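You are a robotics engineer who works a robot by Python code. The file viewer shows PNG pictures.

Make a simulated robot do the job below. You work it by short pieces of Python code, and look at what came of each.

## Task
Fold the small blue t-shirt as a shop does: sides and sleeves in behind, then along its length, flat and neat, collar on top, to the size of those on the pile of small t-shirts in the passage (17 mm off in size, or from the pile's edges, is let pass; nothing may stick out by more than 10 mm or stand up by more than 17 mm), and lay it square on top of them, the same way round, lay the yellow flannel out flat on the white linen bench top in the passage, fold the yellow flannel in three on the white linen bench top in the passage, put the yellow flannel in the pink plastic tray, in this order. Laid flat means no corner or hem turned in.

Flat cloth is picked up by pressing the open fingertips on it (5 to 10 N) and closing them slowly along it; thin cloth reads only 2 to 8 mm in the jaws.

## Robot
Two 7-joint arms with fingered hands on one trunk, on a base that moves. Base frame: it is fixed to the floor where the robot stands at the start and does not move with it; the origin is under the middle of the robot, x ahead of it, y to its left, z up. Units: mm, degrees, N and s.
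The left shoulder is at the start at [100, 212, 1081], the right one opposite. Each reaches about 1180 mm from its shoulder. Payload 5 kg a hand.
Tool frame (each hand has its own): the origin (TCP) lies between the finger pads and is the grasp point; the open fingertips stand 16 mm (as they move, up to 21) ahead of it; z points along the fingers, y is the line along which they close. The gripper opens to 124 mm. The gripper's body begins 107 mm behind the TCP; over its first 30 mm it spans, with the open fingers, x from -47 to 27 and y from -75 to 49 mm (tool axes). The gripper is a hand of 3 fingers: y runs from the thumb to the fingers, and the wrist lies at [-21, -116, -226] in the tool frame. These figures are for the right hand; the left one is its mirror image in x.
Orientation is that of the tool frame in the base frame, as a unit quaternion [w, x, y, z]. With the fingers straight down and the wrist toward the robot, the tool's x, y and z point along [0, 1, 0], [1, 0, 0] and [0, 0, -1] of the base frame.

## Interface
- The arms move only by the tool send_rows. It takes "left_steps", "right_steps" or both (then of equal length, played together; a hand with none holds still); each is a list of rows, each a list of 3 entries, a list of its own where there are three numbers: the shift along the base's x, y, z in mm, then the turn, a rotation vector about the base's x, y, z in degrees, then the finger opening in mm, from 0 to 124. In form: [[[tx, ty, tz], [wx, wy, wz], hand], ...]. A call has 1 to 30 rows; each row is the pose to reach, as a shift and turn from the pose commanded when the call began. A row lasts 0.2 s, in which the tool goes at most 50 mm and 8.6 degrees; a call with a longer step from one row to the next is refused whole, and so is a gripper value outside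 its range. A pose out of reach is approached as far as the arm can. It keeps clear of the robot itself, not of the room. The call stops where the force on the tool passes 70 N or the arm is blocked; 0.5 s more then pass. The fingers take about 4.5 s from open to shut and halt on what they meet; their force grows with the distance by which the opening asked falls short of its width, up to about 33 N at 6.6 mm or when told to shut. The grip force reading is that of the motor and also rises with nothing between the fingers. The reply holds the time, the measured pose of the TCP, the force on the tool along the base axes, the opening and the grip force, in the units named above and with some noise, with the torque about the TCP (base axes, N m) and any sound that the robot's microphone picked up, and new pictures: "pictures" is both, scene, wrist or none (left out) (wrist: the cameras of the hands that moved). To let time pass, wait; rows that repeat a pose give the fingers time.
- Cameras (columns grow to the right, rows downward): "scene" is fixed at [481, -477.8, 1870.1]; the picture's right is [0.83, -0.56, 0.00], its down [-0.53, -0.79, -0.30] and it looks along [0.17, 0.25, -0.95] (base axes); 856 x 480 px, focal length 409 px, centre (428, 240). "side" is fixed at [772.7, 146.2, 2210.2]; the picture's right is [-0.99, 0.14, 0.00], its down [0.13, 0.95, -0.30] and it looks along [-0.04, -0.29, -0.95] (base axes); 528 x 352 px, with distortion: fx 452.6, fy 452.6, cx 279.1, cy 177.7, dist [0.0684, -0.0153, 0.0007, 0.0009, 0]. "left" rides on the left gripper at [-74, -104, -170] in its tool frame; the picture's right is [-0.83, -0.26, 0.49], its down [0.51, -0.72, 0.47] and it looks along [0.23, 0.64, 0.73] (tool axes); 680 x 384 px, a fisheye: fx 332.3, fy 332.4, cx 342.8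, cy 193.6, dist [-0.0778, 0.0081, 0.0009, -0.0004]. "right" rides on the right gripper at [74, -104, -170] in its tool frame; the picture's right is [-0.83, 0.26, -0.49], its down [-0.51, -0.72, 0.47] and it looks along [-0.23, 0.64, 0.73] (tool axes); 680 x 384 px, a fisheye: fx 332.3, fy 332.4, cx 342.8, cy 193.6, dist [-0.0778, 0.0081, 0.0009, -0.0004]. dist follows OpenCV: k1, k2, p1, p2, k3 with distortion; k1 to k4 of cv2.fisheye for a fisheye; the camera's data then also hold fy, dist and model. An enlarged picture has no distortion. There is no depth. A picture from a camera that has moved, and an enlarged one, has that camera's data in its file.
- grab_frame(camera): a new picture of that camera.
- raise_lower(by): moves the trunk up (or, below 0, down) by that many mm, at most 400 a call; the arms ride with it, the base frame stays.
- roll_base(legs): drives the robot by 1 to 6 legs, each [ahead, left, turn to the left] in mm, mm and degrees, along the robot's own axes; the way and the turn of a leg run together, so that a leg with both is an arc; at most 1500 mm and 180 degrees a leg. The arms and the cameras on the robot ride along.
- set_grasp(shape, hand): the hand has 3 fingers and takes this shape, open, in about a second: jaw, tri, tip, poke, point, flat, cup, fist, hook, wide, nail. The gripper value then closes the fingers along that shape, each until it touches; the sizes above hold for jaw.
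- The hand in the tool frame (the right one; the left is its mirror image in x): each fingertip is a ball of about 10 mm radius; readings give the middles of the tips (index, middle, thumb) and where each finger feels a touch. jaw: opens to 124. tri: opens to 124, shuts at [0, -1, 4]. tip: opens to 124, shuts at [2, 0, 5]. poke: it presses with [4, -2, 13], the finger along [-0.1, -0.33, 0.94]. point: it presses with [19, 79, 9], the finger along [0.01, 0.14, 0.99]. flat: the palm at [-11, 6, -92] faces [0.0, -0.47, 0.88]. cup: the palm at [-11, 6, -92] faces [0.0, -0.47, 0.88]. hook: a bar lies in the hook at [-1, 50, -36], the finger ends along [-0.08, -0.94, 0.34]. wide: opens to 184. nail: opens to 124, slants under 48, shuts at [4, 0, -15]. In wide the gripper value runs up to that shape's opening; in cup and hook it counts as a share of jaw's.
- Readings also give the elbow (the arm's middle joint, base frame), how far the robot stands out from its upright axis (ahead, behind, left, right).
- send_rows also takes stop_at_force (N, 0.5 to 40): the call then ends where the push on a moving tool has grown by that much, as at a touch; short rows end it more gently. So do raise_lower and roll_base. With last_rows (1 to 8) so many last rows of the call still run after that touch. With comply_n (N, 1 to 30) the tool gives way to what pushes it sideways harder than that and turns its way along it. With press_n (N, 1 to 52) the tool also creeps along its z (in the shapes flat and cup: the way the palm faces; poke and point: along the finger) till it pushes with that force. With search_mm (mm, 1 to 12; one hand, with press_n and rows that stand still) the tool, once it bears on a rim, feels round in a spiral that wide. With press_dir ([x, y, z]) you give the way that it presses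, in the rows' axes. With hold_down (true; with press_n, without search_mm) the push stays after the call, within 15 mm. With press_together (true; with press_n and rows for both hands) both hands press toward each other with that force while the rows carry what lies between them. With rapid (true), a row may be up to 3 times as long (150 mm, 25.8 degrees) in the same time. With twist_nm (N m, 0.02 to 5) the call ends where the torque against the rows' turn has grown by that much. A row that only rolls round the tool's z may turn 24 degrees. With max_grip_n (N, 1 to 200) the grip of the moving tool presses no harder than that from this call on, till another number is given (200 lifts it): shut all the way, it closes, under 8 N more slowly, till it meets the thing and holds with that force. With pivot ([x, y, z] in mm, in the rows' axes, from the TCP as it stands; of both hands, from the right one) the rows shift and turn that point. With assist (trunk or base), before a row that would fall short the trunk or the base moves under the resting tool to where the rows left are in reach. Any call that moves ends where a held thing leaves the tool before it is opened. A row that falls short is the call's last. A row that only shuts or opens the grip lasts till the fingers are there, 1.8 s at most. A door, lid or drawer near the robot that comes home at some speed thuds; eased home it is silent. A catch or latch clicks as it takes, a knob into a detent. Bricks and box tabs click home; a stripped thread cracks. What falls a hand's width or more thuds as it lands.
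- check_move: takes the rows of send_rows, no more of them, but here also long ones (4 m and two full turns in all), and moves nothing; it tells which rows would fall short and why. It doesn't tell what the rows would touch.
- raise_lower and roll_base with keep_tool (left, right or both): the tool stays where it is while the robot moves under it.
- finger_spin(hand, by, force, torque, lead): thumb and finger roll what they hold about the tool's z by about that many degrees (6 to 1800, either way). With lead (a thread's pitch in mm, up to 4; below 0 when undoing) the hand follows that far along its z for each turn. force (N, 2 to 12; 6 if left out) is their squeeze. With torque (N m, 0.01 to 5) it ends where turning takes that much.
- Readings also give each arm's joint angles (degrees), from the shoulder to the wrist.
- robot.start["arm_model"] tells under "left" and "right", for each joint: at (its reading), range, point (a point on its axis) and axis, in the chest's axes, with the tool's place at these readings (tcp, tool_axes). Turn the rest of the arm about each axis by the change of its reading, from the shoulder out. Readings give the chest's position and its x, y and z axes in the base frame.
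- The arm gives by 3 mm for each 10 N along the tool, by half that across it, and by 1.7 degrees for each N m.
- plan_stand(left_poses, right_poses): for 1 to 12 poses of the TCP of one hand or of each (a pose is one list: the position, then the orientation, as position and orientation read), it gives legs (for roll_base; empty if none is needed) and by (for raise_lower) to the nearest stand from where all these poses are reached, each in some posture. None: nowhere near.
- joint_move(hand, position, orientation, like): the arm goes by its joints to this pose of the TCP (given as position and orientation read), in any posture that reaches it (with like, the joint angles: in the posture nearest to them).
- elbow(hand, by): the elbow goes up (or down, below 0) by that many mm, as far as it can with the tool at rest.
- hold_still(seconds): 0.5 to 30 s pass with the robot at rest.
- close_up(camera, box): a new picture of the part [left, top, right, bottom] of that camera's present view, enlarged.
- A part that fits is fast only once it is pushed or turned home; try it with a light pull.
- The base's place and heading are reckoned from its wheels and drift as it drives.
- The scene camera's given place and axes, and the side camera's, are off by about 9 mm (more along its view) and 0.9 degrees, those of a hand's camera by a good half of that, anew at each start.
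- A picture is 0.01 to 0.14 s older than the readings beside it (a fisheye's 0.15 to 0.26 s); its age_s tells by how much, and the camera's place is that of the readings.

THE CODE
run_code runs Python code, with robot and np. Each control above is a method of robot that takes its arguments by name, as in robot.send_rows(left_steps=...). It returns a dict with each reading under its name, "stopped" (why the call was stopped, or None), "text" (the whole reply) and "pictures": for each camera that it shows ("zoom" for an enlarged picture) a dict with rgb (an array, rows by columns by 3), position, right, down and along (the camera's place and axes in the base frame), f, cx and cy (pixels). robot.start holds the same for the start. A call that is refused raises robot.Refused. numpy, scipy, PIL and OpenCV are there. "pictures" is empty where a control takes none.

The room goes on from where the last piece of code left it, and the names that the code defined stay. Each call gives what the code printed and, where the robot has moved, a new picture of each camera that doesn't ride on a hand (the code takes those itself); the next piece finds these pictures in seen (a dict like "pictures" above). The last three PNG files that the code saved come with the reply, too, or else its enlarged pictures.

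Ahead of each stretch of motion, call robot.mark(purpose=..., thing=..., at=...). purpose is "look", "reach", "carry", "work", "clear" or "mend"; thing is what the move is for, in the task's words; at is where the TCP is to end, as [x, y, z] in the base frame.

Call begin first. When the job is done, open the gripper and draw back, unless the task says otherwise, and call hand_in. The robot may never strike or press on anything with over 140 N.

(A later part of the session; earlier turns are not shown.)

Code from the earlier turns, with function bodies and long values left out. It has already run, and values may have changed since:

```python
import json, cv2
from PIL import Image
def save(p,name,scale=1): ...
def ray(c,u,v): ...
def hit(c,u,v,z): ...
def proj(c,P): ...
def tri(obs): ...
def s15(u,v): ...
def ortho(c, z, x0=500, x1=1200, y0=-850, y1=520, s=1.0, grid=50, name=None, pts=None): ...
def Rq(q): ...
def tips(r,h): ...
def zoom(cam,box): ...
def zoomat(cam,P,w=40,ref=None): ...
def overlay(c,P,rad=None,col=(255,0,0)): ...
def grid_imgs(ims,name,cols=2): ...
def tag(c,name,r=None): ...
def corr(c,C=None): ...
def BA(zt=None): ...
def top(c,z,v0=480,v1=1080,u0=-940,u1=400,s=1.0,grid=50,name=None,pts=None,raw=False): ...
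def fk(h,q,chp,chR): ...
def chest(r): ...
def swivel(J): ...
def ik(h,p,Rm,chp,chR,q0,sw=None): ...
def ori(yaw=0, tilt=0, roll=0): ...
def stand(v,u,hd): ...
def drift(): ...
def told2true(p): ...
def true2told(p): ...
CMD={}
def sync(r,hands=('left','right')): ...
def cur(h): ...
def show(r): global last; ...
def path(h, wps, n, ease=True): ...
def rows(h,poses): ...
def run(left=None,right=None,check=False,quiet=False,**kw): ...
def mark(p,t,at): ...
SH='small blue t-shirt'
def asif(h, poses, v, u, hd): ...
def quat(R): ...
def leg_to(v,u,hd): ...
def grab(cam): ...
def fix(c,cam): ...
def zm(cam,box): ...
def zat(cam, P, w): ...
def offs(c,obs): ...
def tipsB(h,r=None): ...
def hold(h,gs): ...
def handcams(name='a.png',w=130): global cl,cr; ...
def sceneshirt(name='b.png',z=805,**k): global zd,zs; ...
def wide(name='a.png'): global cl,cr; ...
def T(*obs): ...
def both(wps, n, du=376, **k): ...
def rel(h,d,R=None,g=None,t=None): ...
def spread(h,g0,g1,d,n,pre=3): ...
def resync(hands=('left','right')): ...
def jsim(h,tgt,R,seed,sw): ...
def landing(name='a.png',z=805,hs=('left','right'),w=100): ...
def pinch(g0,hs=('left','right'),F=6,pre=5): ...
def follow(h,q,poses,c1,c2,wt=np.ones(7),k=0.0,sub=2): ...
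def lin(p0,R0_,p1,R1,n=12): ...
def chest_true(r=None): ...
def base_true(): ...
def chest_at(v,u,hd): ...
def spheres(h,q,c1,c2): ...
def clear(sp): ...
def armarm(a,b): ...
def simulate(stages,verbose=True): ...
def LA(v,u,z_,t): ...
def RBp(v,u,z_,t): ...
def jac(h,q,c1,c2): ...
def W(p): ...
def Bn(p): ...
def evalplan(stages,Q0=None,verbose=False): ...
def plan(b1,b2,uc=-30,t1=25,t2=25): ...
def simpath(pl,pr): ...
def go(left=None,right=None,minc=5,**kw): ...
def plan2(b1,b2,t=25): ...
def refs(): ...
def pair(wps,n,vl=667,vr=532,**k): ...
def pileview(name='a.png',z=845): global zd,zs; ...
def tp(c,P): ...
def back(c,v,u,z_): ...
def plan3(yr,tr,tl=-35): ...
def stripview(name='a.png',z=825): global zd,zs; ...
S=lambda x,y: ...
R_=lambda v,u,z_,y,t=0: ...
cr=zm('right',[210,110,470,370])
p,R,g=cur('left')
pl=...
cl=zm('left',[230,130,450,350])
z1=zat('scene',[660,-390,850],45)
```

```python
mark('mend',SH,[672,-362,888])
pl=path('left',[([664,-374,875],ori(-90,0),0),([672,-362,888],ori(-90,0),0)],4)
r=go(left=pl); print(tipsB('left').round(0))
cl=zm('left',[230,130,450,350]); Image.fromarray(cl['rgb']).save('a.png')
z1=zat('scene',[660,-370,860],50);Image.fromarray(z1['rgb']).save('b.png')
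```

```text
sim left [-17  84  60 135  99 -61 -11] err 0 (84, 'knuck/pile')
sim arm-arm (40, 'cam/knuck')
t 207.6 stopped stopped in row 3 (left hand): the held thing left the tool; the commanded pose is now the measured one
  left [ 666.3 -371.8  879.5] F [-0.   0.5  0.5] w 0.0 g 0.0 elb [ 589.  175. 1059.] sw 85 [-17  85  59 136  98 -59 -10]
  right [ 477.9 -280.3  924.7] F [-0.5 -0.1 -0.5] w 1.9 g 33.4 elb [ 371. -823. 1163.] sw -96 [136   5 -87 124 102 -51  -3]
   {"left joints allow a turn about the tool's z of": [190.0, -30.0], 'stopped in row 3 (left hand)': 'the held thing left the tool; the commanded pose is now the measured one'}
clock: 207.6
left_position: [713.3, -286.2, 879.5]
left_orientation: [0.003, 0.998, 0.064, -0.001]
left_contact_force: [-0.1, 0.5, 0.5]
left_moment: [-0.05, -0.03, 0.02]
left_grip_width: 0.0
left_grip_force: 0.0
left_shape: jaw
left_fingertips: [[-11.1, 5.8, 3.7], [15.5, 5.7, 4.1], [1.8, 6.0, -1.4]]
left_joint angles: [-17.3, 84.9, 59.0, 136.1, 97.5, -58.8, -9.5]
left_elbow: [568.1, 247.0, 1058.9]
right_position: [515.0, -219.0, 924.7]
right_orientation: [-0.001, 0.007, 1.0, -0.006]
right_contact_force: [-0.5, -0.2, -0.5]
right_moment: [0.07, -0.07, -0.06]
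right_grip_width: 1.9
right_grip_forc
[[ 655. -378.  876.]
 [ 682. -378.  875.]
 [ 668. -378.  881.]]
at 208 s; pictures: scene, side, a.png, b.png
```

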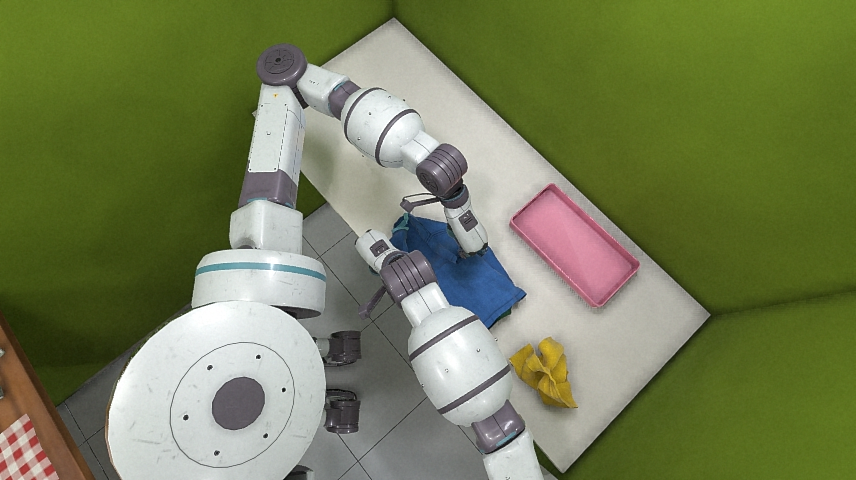

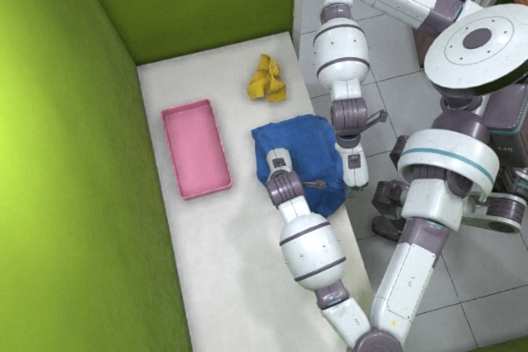

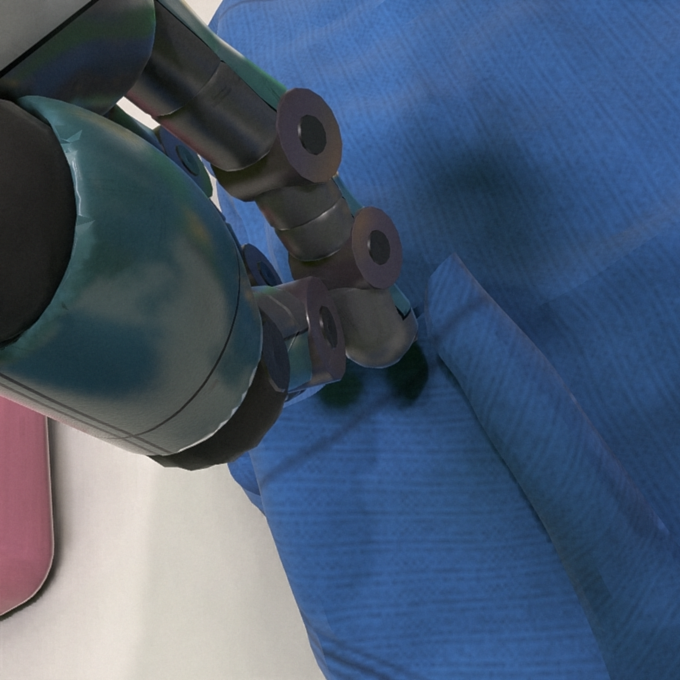

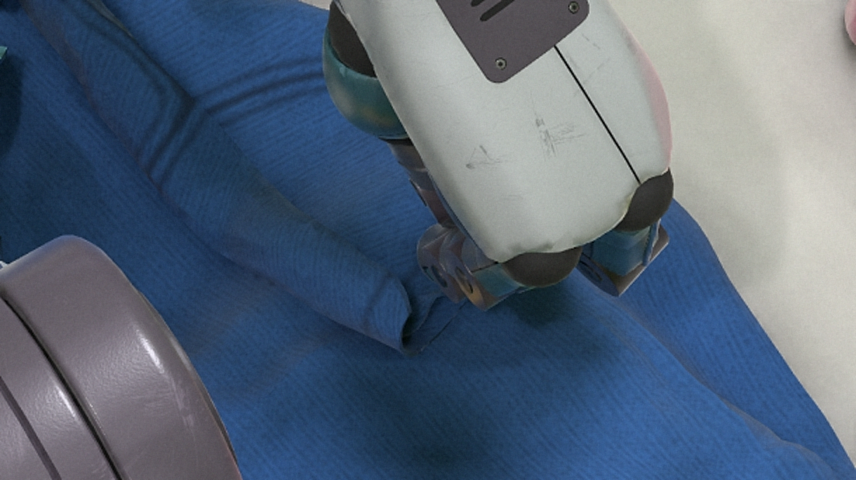

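```python
CMD['left'][2]=0.
mark('mend',SH,[636,-374,861])
pl=path('left',[([655,-372,888],ori(-108,0),18),([642,-373,888],ori(-130,0),36),([637,-374,878],ori(-142,0),46),([636,-374,861],ori(-145,0),46)],12,ease=False)
r=go(left=pl); print(tipsB('left').round(0))
cl=zm('left',[230,130,450,350]); Image.fromarray(cl['rgb']).save('a.png')
z1=zat('scene',[640,-380,850],45);Image.fromarray(z1['rgb']).save('b.png')
```

```text
sim left [-21  98  56 126 127 -70 -69] err 0 (78, 'knuck/pile')
sim arm-arm (53, 'cam/knuck')
t 211.2 stopped None
  left [ 635.7 -374.   861. ] F [-0.1  0.1  0.5] w 44.1 g 0.0 elb [ 654.  108. 1120.] sw 95 [-19  99  54 126 127 -70 -70]
  right [ 478.3 -280.7  924.6] F [-0.4 -0.2 -0.9] w 1.9 g 32.9 elb [ 371. -823. 1164.] sw -96 [136   5 -87 124 102 -52  -3]
   {"left joints allow a turn about the tool's z of": [140.0, -60.0]}
[[ 605. -385.  856.]
 [ 618. -405.  856.]
 [ 664. -354.  857.]]
at 212 s; pictures: scene, side, a.png, b.png
```

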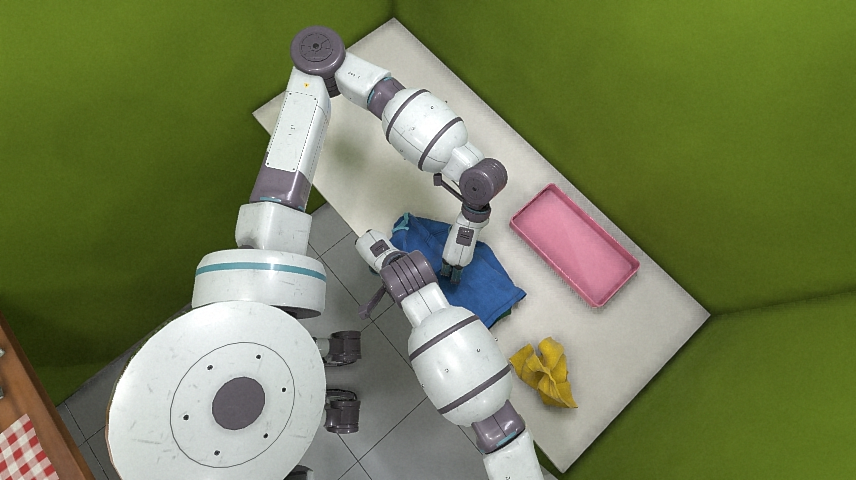

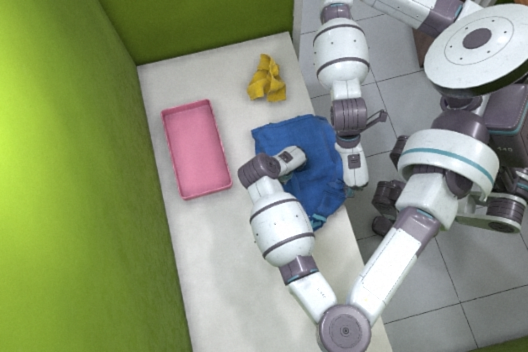

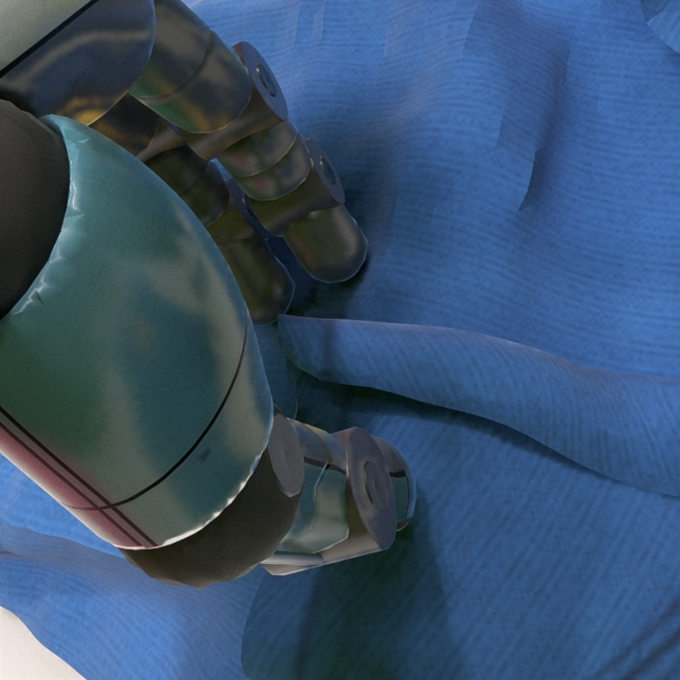

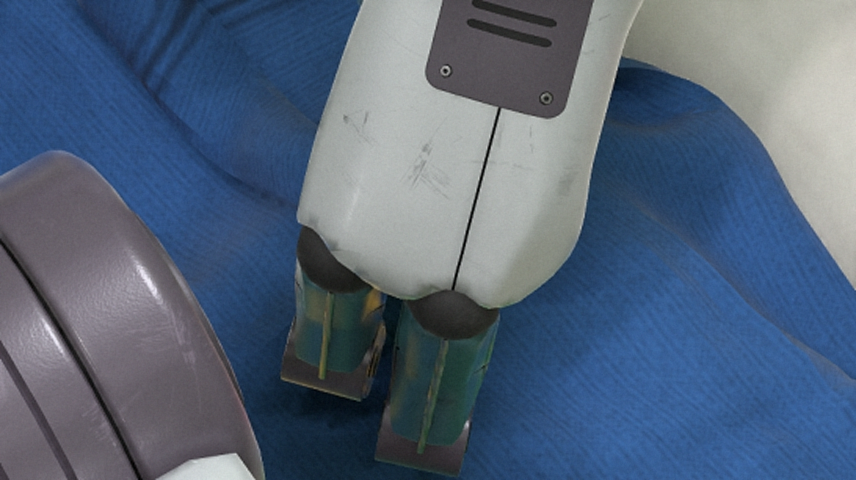

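```python
p,R,g=cur('left')
pl=[(p+np.array([dv,du,dz]),R,gg) for dv,du,dz,gg in [(0,2,-1,42),(-1,3,-2,37),(-1,3,-2,32),(-1,3,-2,27),(-1,3,-2,22),(-1,3,-2,16),(-1,3,-2,10),(-1,3,-2,4),(-1,3,-2,0),(-1,3,-2,0)]]
r=go(left=pl); print(tipsB('left').round(0))
cl=zm('left',[230,130,450,350]); Image.fromarray(cl['rgb']).save('a.png')
```

```text
sim left [-19  98  54 127 127 -70 -70] err 0 (76, 'knuck/pile')
sim arm-arm (98, 'upper/knuck')
t 215.6 stopped None
  left [ 634.9 -371.   858.7] F [-0.5 -0.1  0.4] w 7.0 g 32.9 elb [ 651.  110. 1118.] sw 95 [-19  98  53 126 127 -70 -70]
  right [ 478.  -280.5  924.7] F [-0.2  0.1 -1. ] w 1.9 g 33.2 elb [ 371. -823. 1163.] sw -96 [136   5 -87 124 102 -52  -3]
   {'left_mean force': [-0.37, -0.14, 0.44], 'right_mean force': [-0.25, 0.05, -0.94], "left joints allow a turn about the tool's z of": [140.0, -60.0]}
[[ 622. -373.  855.]
 [ 637. -389.  856.]
 [ 640. -367.  859.]]
at 216 s; pictures: scene, side, a.png
```

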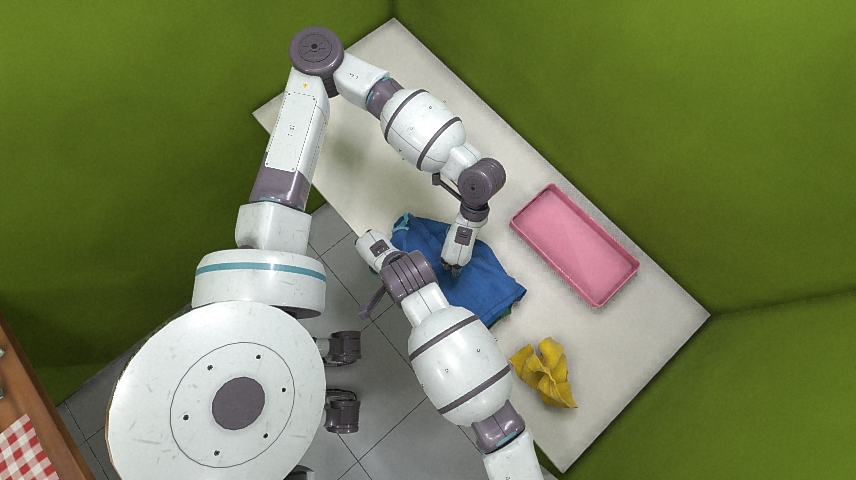

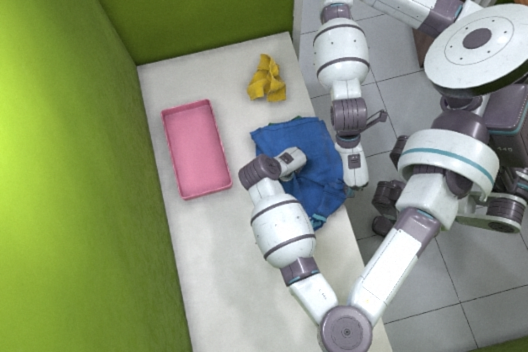

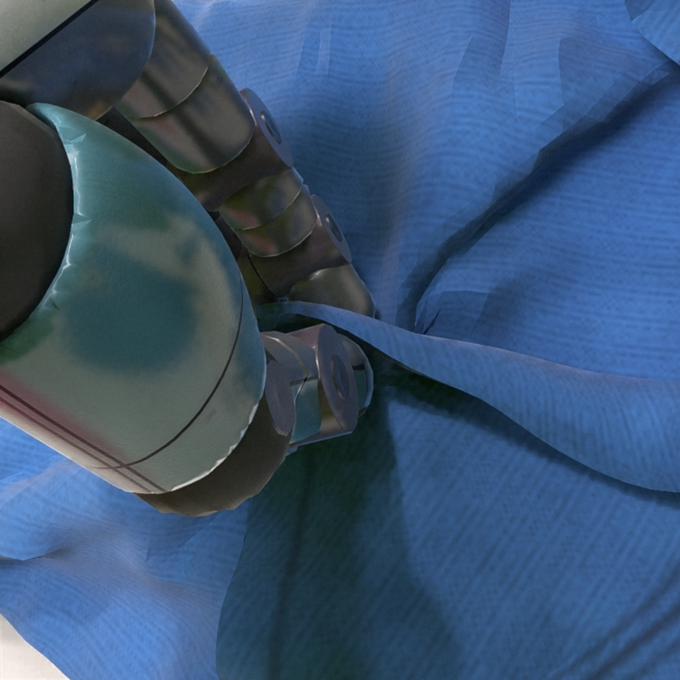

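```python
mark('mend',SH,[652,-350,895])
pl=path('left',[([640,-365,877],ori(-145,0),0),([652,-350,895],ori(-141,0),0)],5)
r=go(left=pl); print(tipsB('left').round(0))
cl=zm('left',[210,110,470,370]); Image.fromarray(cl['rgb']).save('a.png')
z1=zat('scene',[640,-380,860],70);Image.fromarray(z1['rgb']).save('b.png')
cr=zm('right',[300,130,680,384]); Image.fromarray(cr['rgb']).save('c.png')
```

```text
sim left [-15  94  56 125 128 -75 -66] err 0 (82, 'knuck/pile')
sim arm-arm (94, 'knuck/palm')
t 217.1 stopped None
  left [ 652.2 -350.2  894.6] F [-0.5 -0.   0.4] w 2.1 g 32.9 elb [ 634.  133. 1105.] sw 90 [-15  94  55 125 128 -75 -67]
  right [ 478.  -280.4  924.7] F [-0.1  0.2 -0.9] w 1.9 g 33.1 elb [ 371. -823. 1163.] sw -96 [136   5 -87 124 102 -51  -3]
   {"left joints allow a turn about the tool's z of": [140.0, -70.0]}
[[ 641. -354.  890.]
 [ 656. -368.  892.]
 [ 656. -347.  893.]]
at 217 s; pictures: scene, side, a.png, b.png, c.png
```

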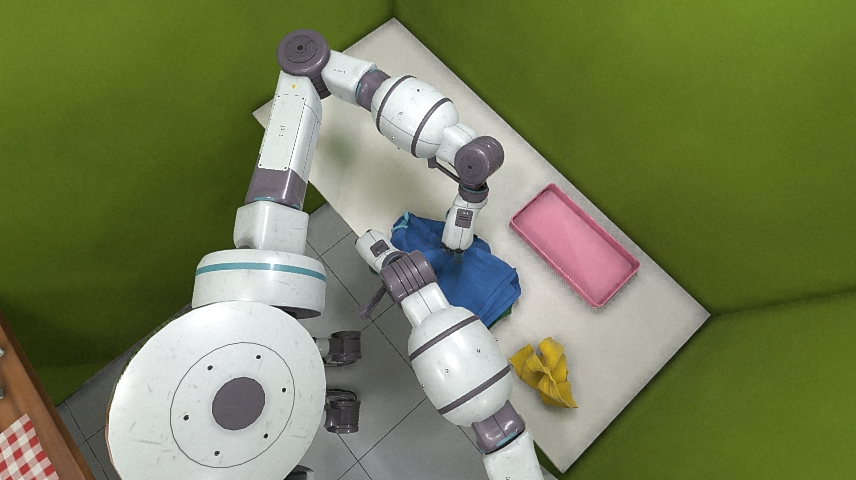

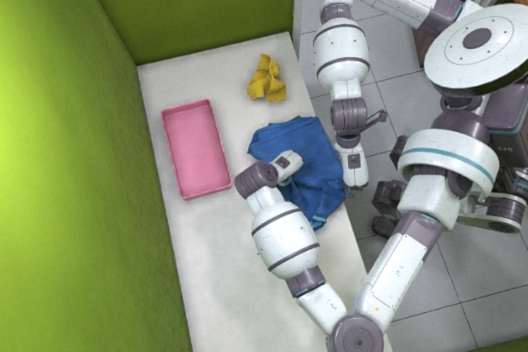

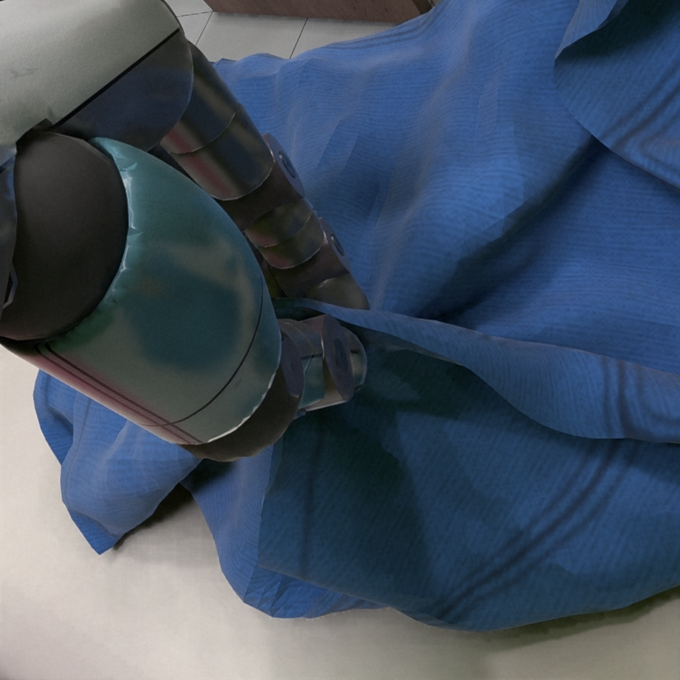

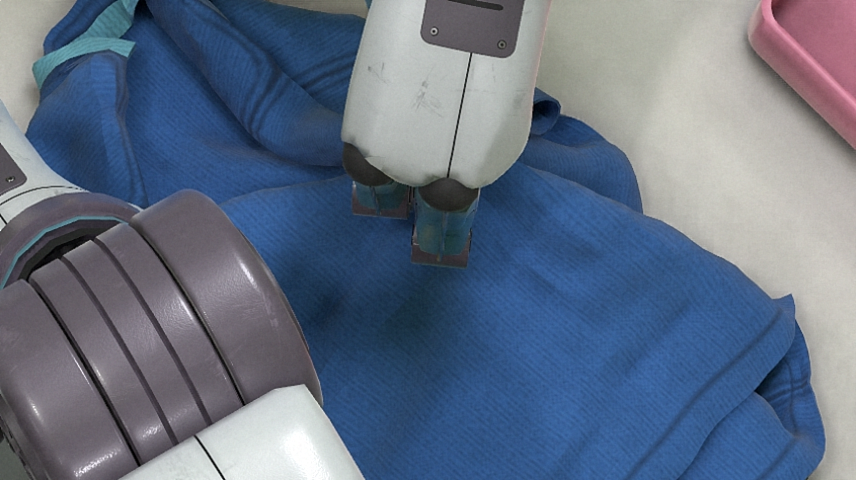

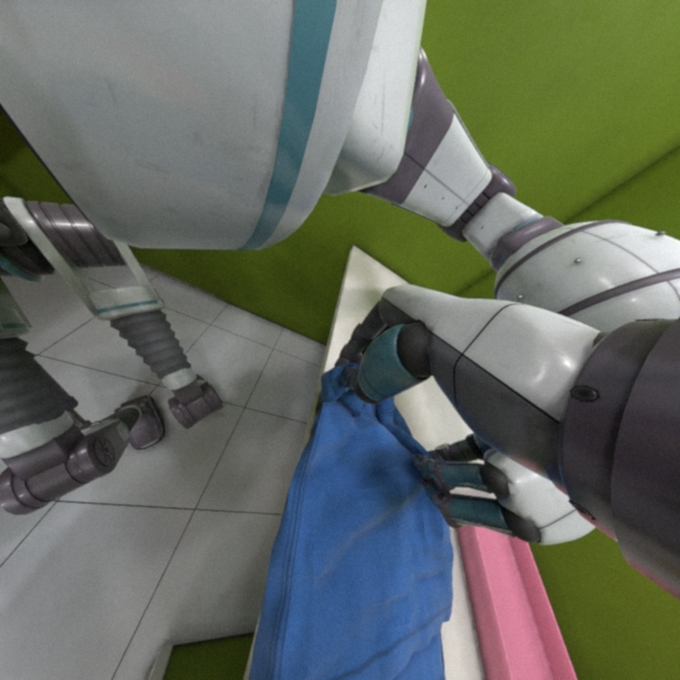

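```python
mark('mend',SH,[652,-350,895])
r=go(left=hold('left',[8,16,22,22]))
cl=zm('left',[210,110,470,370]); Image.fromarray(cl['rgb']).save('a.png')
z1=zat('scene',[640,-380,860],70);Image.fromarray(z1['rgb']).save('b.png')
cr=zat('right',[650,-350,880],50); Image.fromarray(cr['rgb']).save('c.png')
```

```text
sim left [-15  94  55 125 128 -75 -66] err 0 (112, 'knuck/pile')
sim arm-arm (95, 'knuck/palm')
t 219.2 stopped None
  left [ 652.1 -350.4  894.7] F [-0.4  0.3  0.4] w 20.7 g 0.0 elb [ 634.  133. 1105.] sw 90 [-15  94  55 125 128 -75 -66]
  right [ 478.1 -280.5  924.7] F [-0.3 -0.1 -1. ] w 1.9 g 33.3 elb [ 371. -823. 1163.] sw -96 [136   5 -87 124 102 -52  -3]
   {'left_mean force': [-0.48, 0.3, 0.38], 'right_mean force': [-0.28, 0.07, -0.94], "left joints allow a turn about the tool's z of": [140.0, -70.0]}
at 219 s; pictures: scene, side, a.png, b.png, c.png
```

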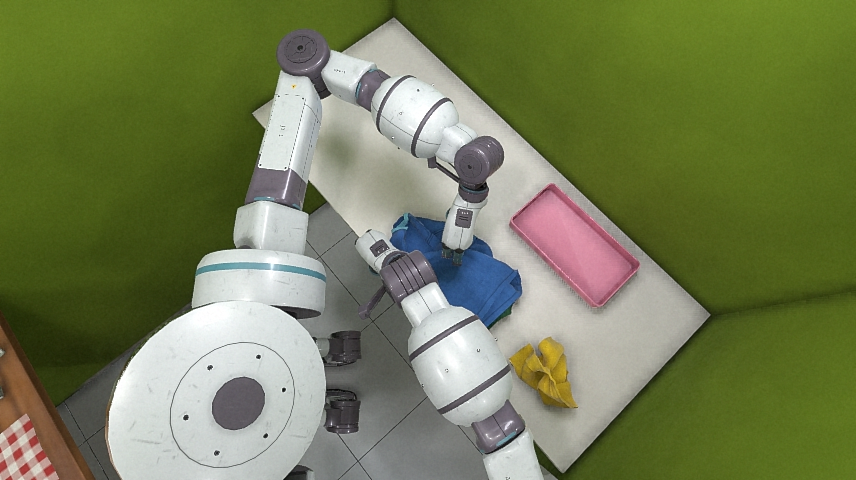

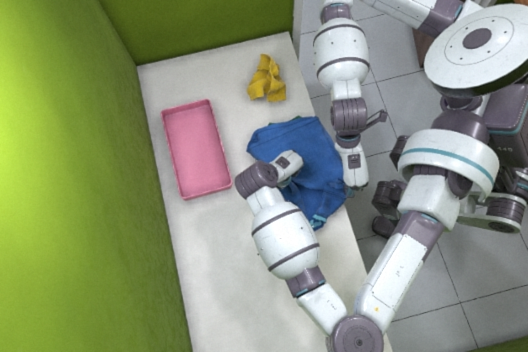

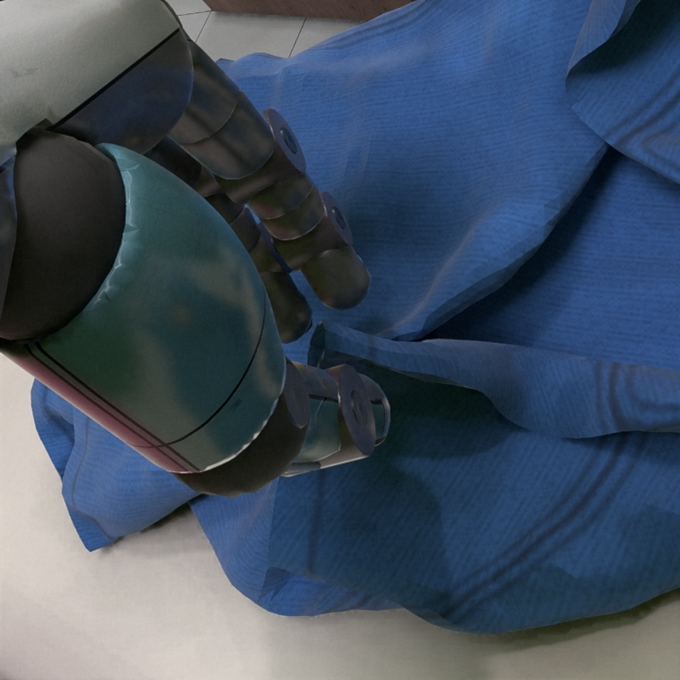

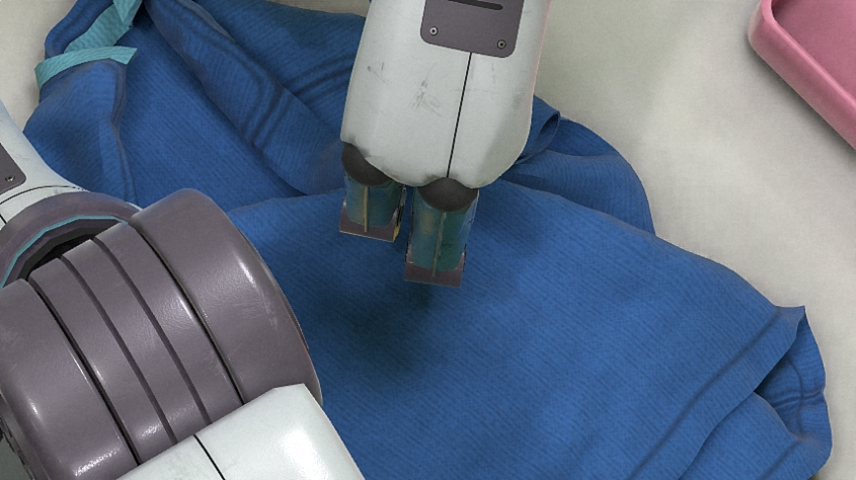

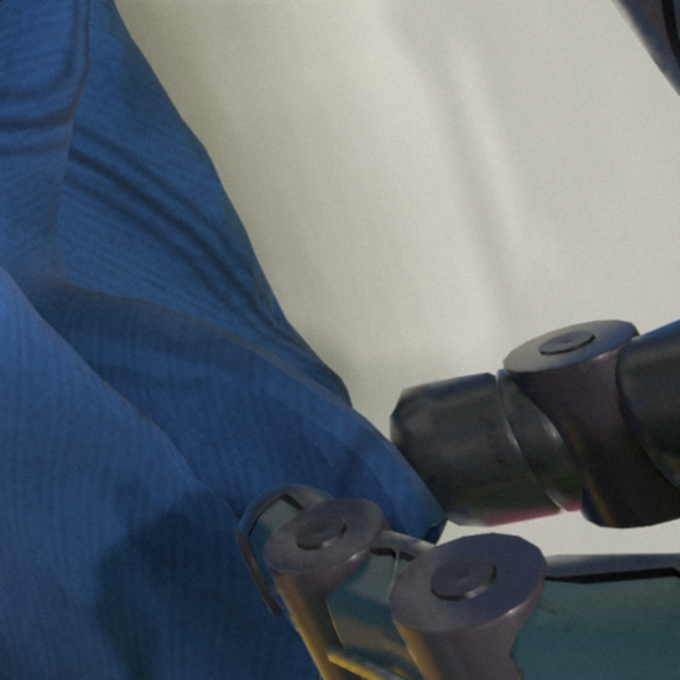

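```python
print(tipsB('left').round(0))
print('corner',T((cl,322,323),(cr,443,520)))
print('sh tip',T((cl,590,437),(cr,72,140)))
print('index',T((cl,340,280),(cr,285,530)), 'thumb',T((cl,360,420),(cr,445,440)))
for zz in (865,875,885):
    print(zz,'ridge cr',Bn(hit(corr(cr),235,510,zz)).round(),Bn(hit(corr(cr),130,405,zz)).round(),'| cl',Bn(hit(corr(cl),415,340,zz)).round(),Bn(hit(corr(cl),480,300,zz)).round(),'| scene',Bn(hit(corr(z1),340,190,zz)).round())
grid_imgs([top(c,872,v0=580,v1=720,u0=-420,u1=-280,s=3,grid=20,pts=tipsB('left')) for c in (cl,cr,z1)],'a.png',3)
```

```text
[[ 632. -357.  891.]
 [ 646. -373.  890.]
 [ 669. -337.  891.]]
corner (array([ 648.1, -350.9,  903.3]), [1.0, 1.0])
sh tip (array([ 646.4, -289.1,  825.4]), [1.9, 1.9])
index (array([ 629. , -357.8,  889.7]), [1.3, 1.3]) thumb (array([ 669.9, -337. ,  889.8]), [1.4, 1.4])
865 ridge cr [ 644. -354.  865.] [ 620. -342.  865.] | cl [ 637. -340.  865.] [ 620. -322.  865.] | scene [ 625. -341.  865.]
875 ridge cr [ 633. -355.  875.] [ 610. -343.  875.] | cl [ 640. -335.  875.] [ 624. -317.  875.] | scene [ 623. -343.  875.]
885 ridge cr [ 622. -355.  885.] [ 600. -344.  885.] | cl [ 643. -329.  885.] [ 627. -313.  885.] | scene [ 621. -345.  885.]
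at 219 s; pictures: a.png
```

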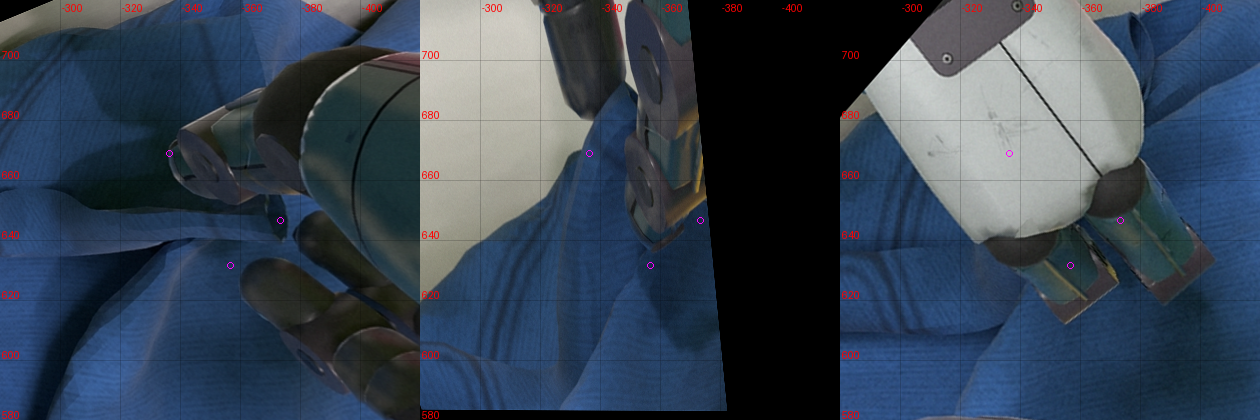

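```python
p,R,g=cur('left')
pl=[(p+np.array([dv,du,dz]),R,gg) for dv,du,dz,gg in [(-1,3,-3,22),(-1,5,-6,17),(-1,5,-6,11),(-1,5,-6,5),(-1,5,-6,0),(-1,5,-6,0)]]
r=go(left=pl)
mark('mend',SH,[700,-295,930])
pl=path('left',[([668,-328,912],ori(-136,0),0),([700,-295,930],ori(-125,0),0)],7)
r=go(left=pl)
cl=zm('left',[210,110,470,370]); Image.fromarray(cl['rgb']).save('a.png')
z1=zat('scene',[620,-350,840],120);Image.fromarray(z1['rgb']).save('b.png')
```

```text
sim left [-15  93  55 126 127 -75 -67] err 0 (106, 'knuck/pile')
sim arm-arm (95, 'knuck/palm')
t 221.6 stopped None
  left [ 651.5 -345.4  888.9] F [-0.6  0.2  0.2] w 6.1 g 33.6 elb [ 630.  136. 1101.] sw 90 [-15  93  55 126 128 -75 -67]
  right [ 478.  -280.4  924.7] F [-0.3  0.  -1. ] w 1.9 g 33.3 elb [ 371. -823. 1163.] sw -96 [136   5 -87 124 102 -52  -3]
   {'left_mean force': [-0.58, 0.09, 0.37], 'right_mean force': [-0.26, 0.06, -0.95], "left joints allow a turn about the tool's z of": [140.0, -70.0]}
sim left [-10  85  59 122 124 -81 -56] err 0 (113, 'knuck/pile')
sim arm-arm (96, 'knuck/palm')
t 223.5 stopped None
  left [ 699.7 -295.   930.1] F [ 0.  -0.4  0.7] w 0.0 g 32.3 elb [ 591.  174. 1058.] sw 80 [ -9  85  58 122 124 -82 -56]
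  right [ 478.  -280.5  924.7] F [-0.3  0.1 -0.8] w 1.9 g 33.1 elb [ 371. -823. 1163.] sw -96 [136   5 -87 124 102 -51  -3]
   {"left joints allow a turn about the tool's z of": [140.0, -80.0]}
at 224 s; pictures: scene, side, a.png, b.png
```

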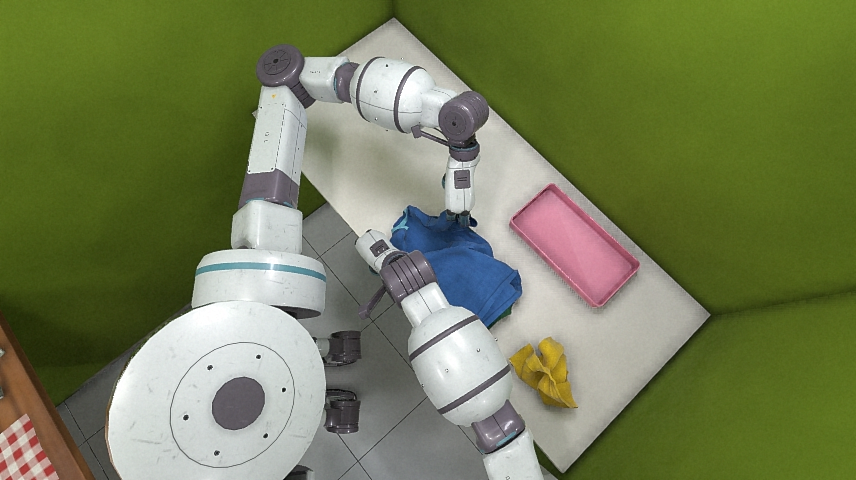

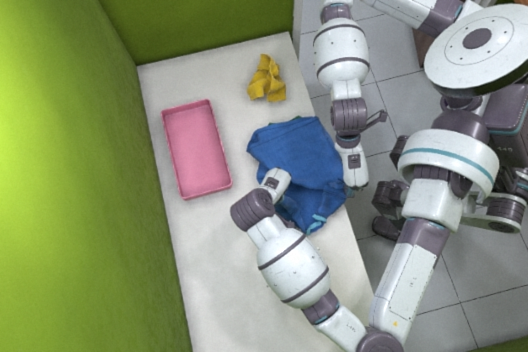

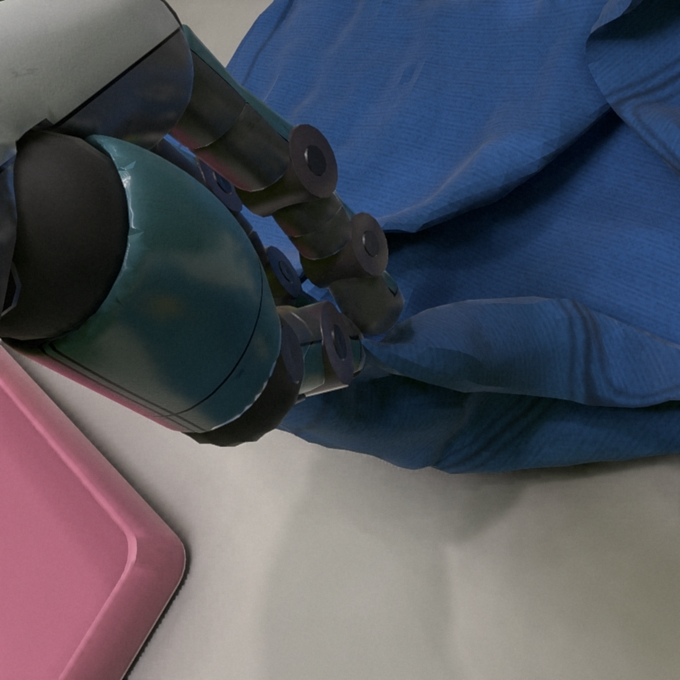

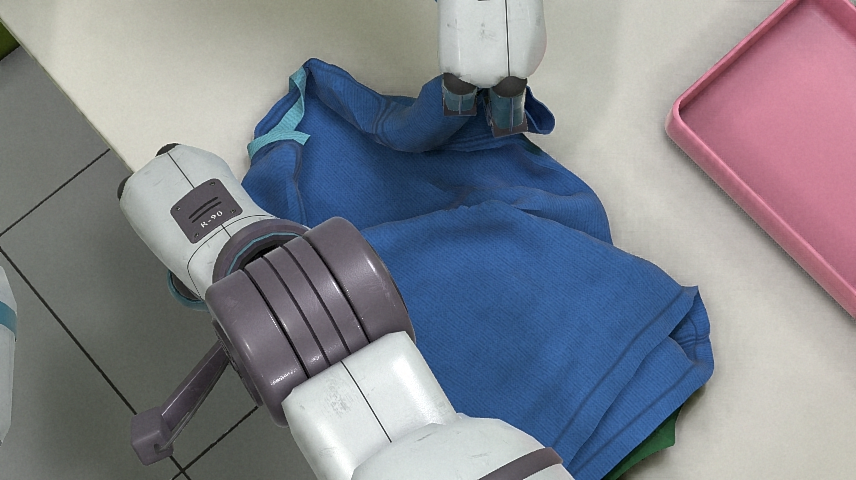

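```python
mark('mend',SH,[828,-235,865])
pl=path('left',[([765,-255,918],ori(-120,0),0),([828,-235,865],ori(-115,0),0)],12)
pr=path('right',[([425,-258,908],ori(84,0),0),([388,-245,863],ori(86,0),0)],12)
r=go(left=pl,right=pr)
zs=zat('scene',[600,-330,815],150);zd=zat('side',[600,-330,815],125)
kk=dict(v0=340,v1=880,u0=-640,u1=-60,s=1.3,grid=20)
grid_imgs([top(zd,810,**kk),top(zs,810,**kk)],'a.png')
Image.fromarray(zs['rgb']).save('b.png')
```

```text
sim left [-13  84  53 105 121 -79 -66] err 0 (90, 'wrist/back')
sim right [135   1 -93 135  87 -45  10] err 0 (47, 'elbow/Rwall')
sim arm-arm (77, 'upper/knuck')
t 227.0 stopped None
  left [ 827.9 -234.2  864.5] F [-2.1  0.4 -0.2] w 0.0 g 32.8 elb [ 586.  177. 1054.] sw 85 [-16  84  57 105 121 -79 -67]
  right [ 389.3 -244.6  863.5] F [ 2.   0.2 -0.7] w 1.9 g 32.4 elb [ 393. -798. 1154.] sw -100 [136   1 -93 134  88 -46  10]
   {"left joints allow a turn about the tool's z of": [120.0, -210.0], "right joints allow a turn about the tool's z of": [10.0, -110.0]}
at 227 s; pictures: scene, side, a.png, b.png
```

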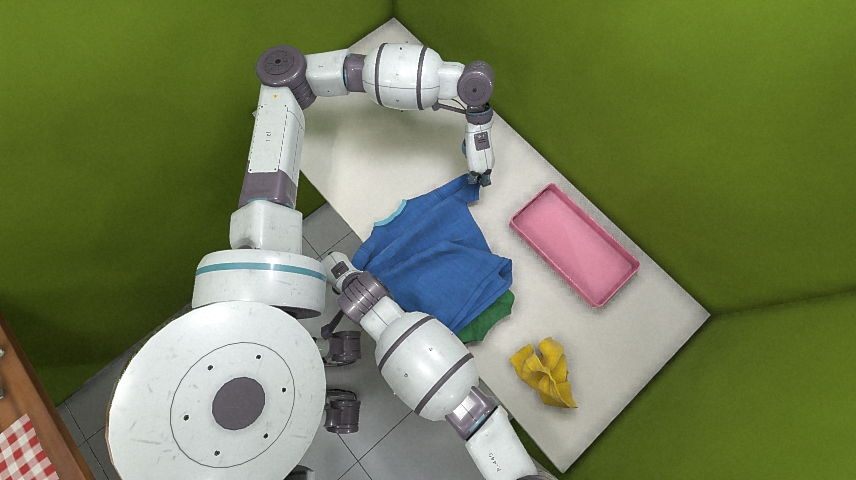

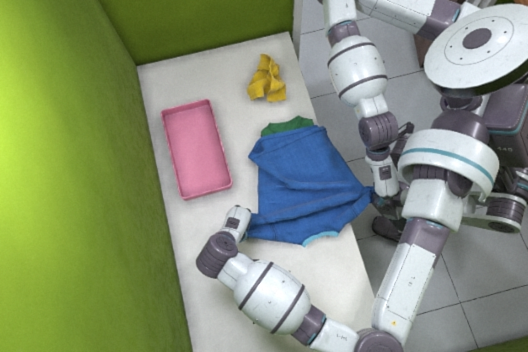

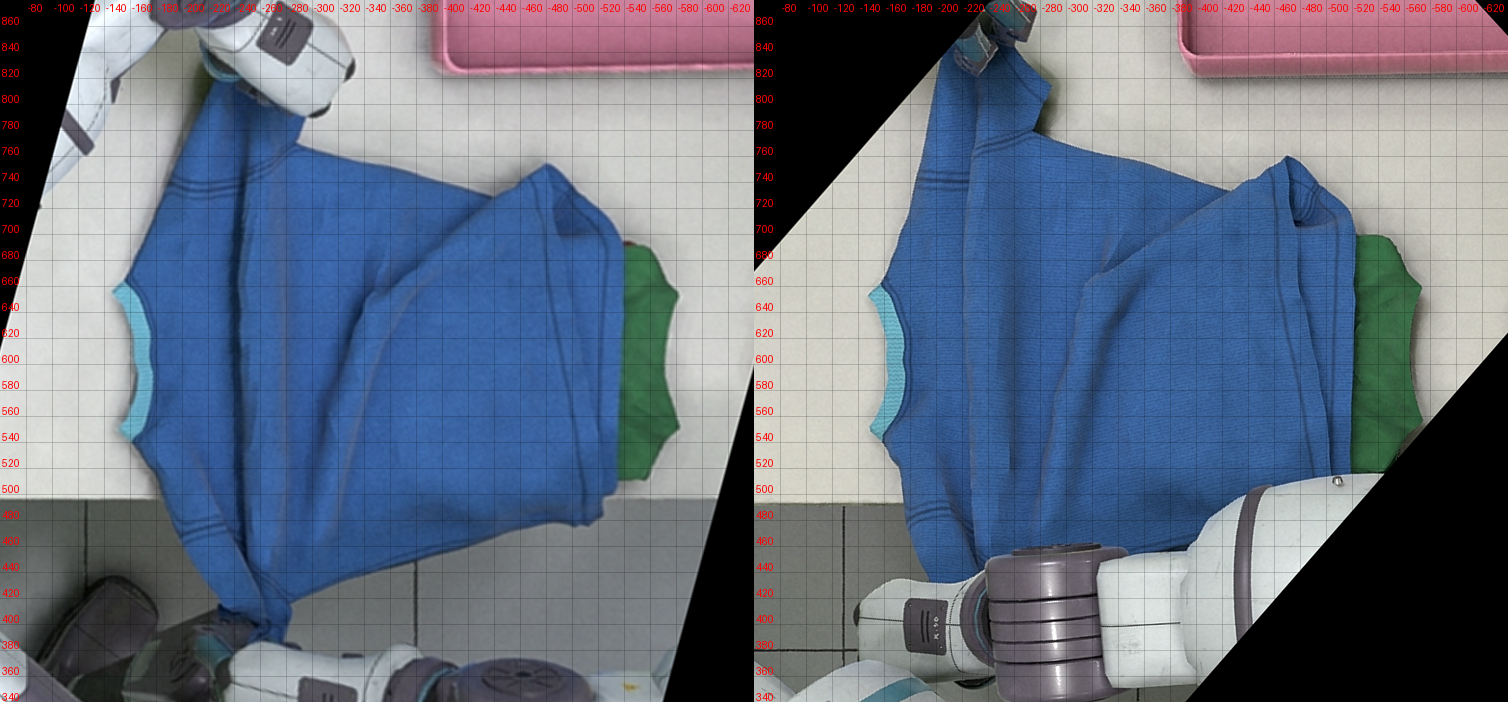

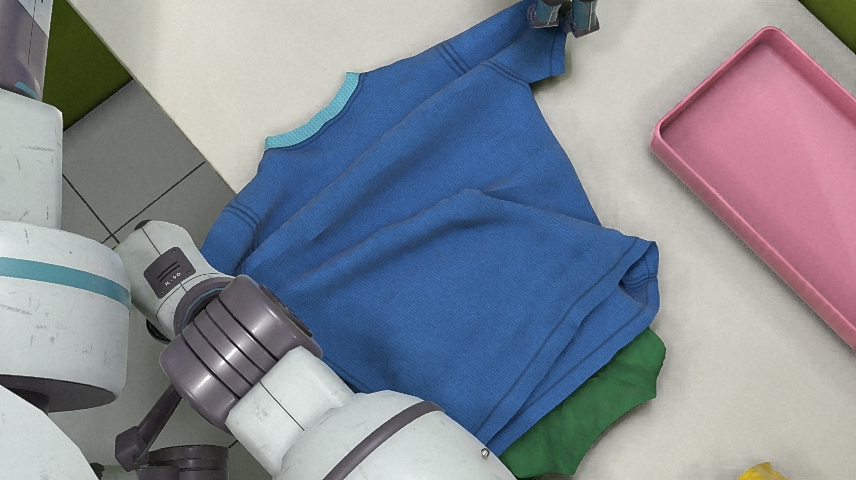

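```python
cl=grab('left');cr=grab('right')
grid_imgs([cv2.resize(cl['rgb'],None,fx=1.6,fy=1.6,interpolation=cv2.INTER_CUBIC),cv2.resize(cr['rgb'],None,fx=1.6,fy=1.6,interpolation=cv2.INTER_CUBIC)],'a.png',1)
z1=zat('scene',[700,-260,830],75); z2=zat('side',[620,-280,830],90)
Image.fromarray(z1['rgb']).save('b.png');Image.fromarray(z2['rgb']).resize((1056,704),Image.LANCZOS).save('c.png');print(z2['rgb'].shape)
```

```text
(354, 528, 3)
at 227 s; pictures: a.png, b.png, c.png
```

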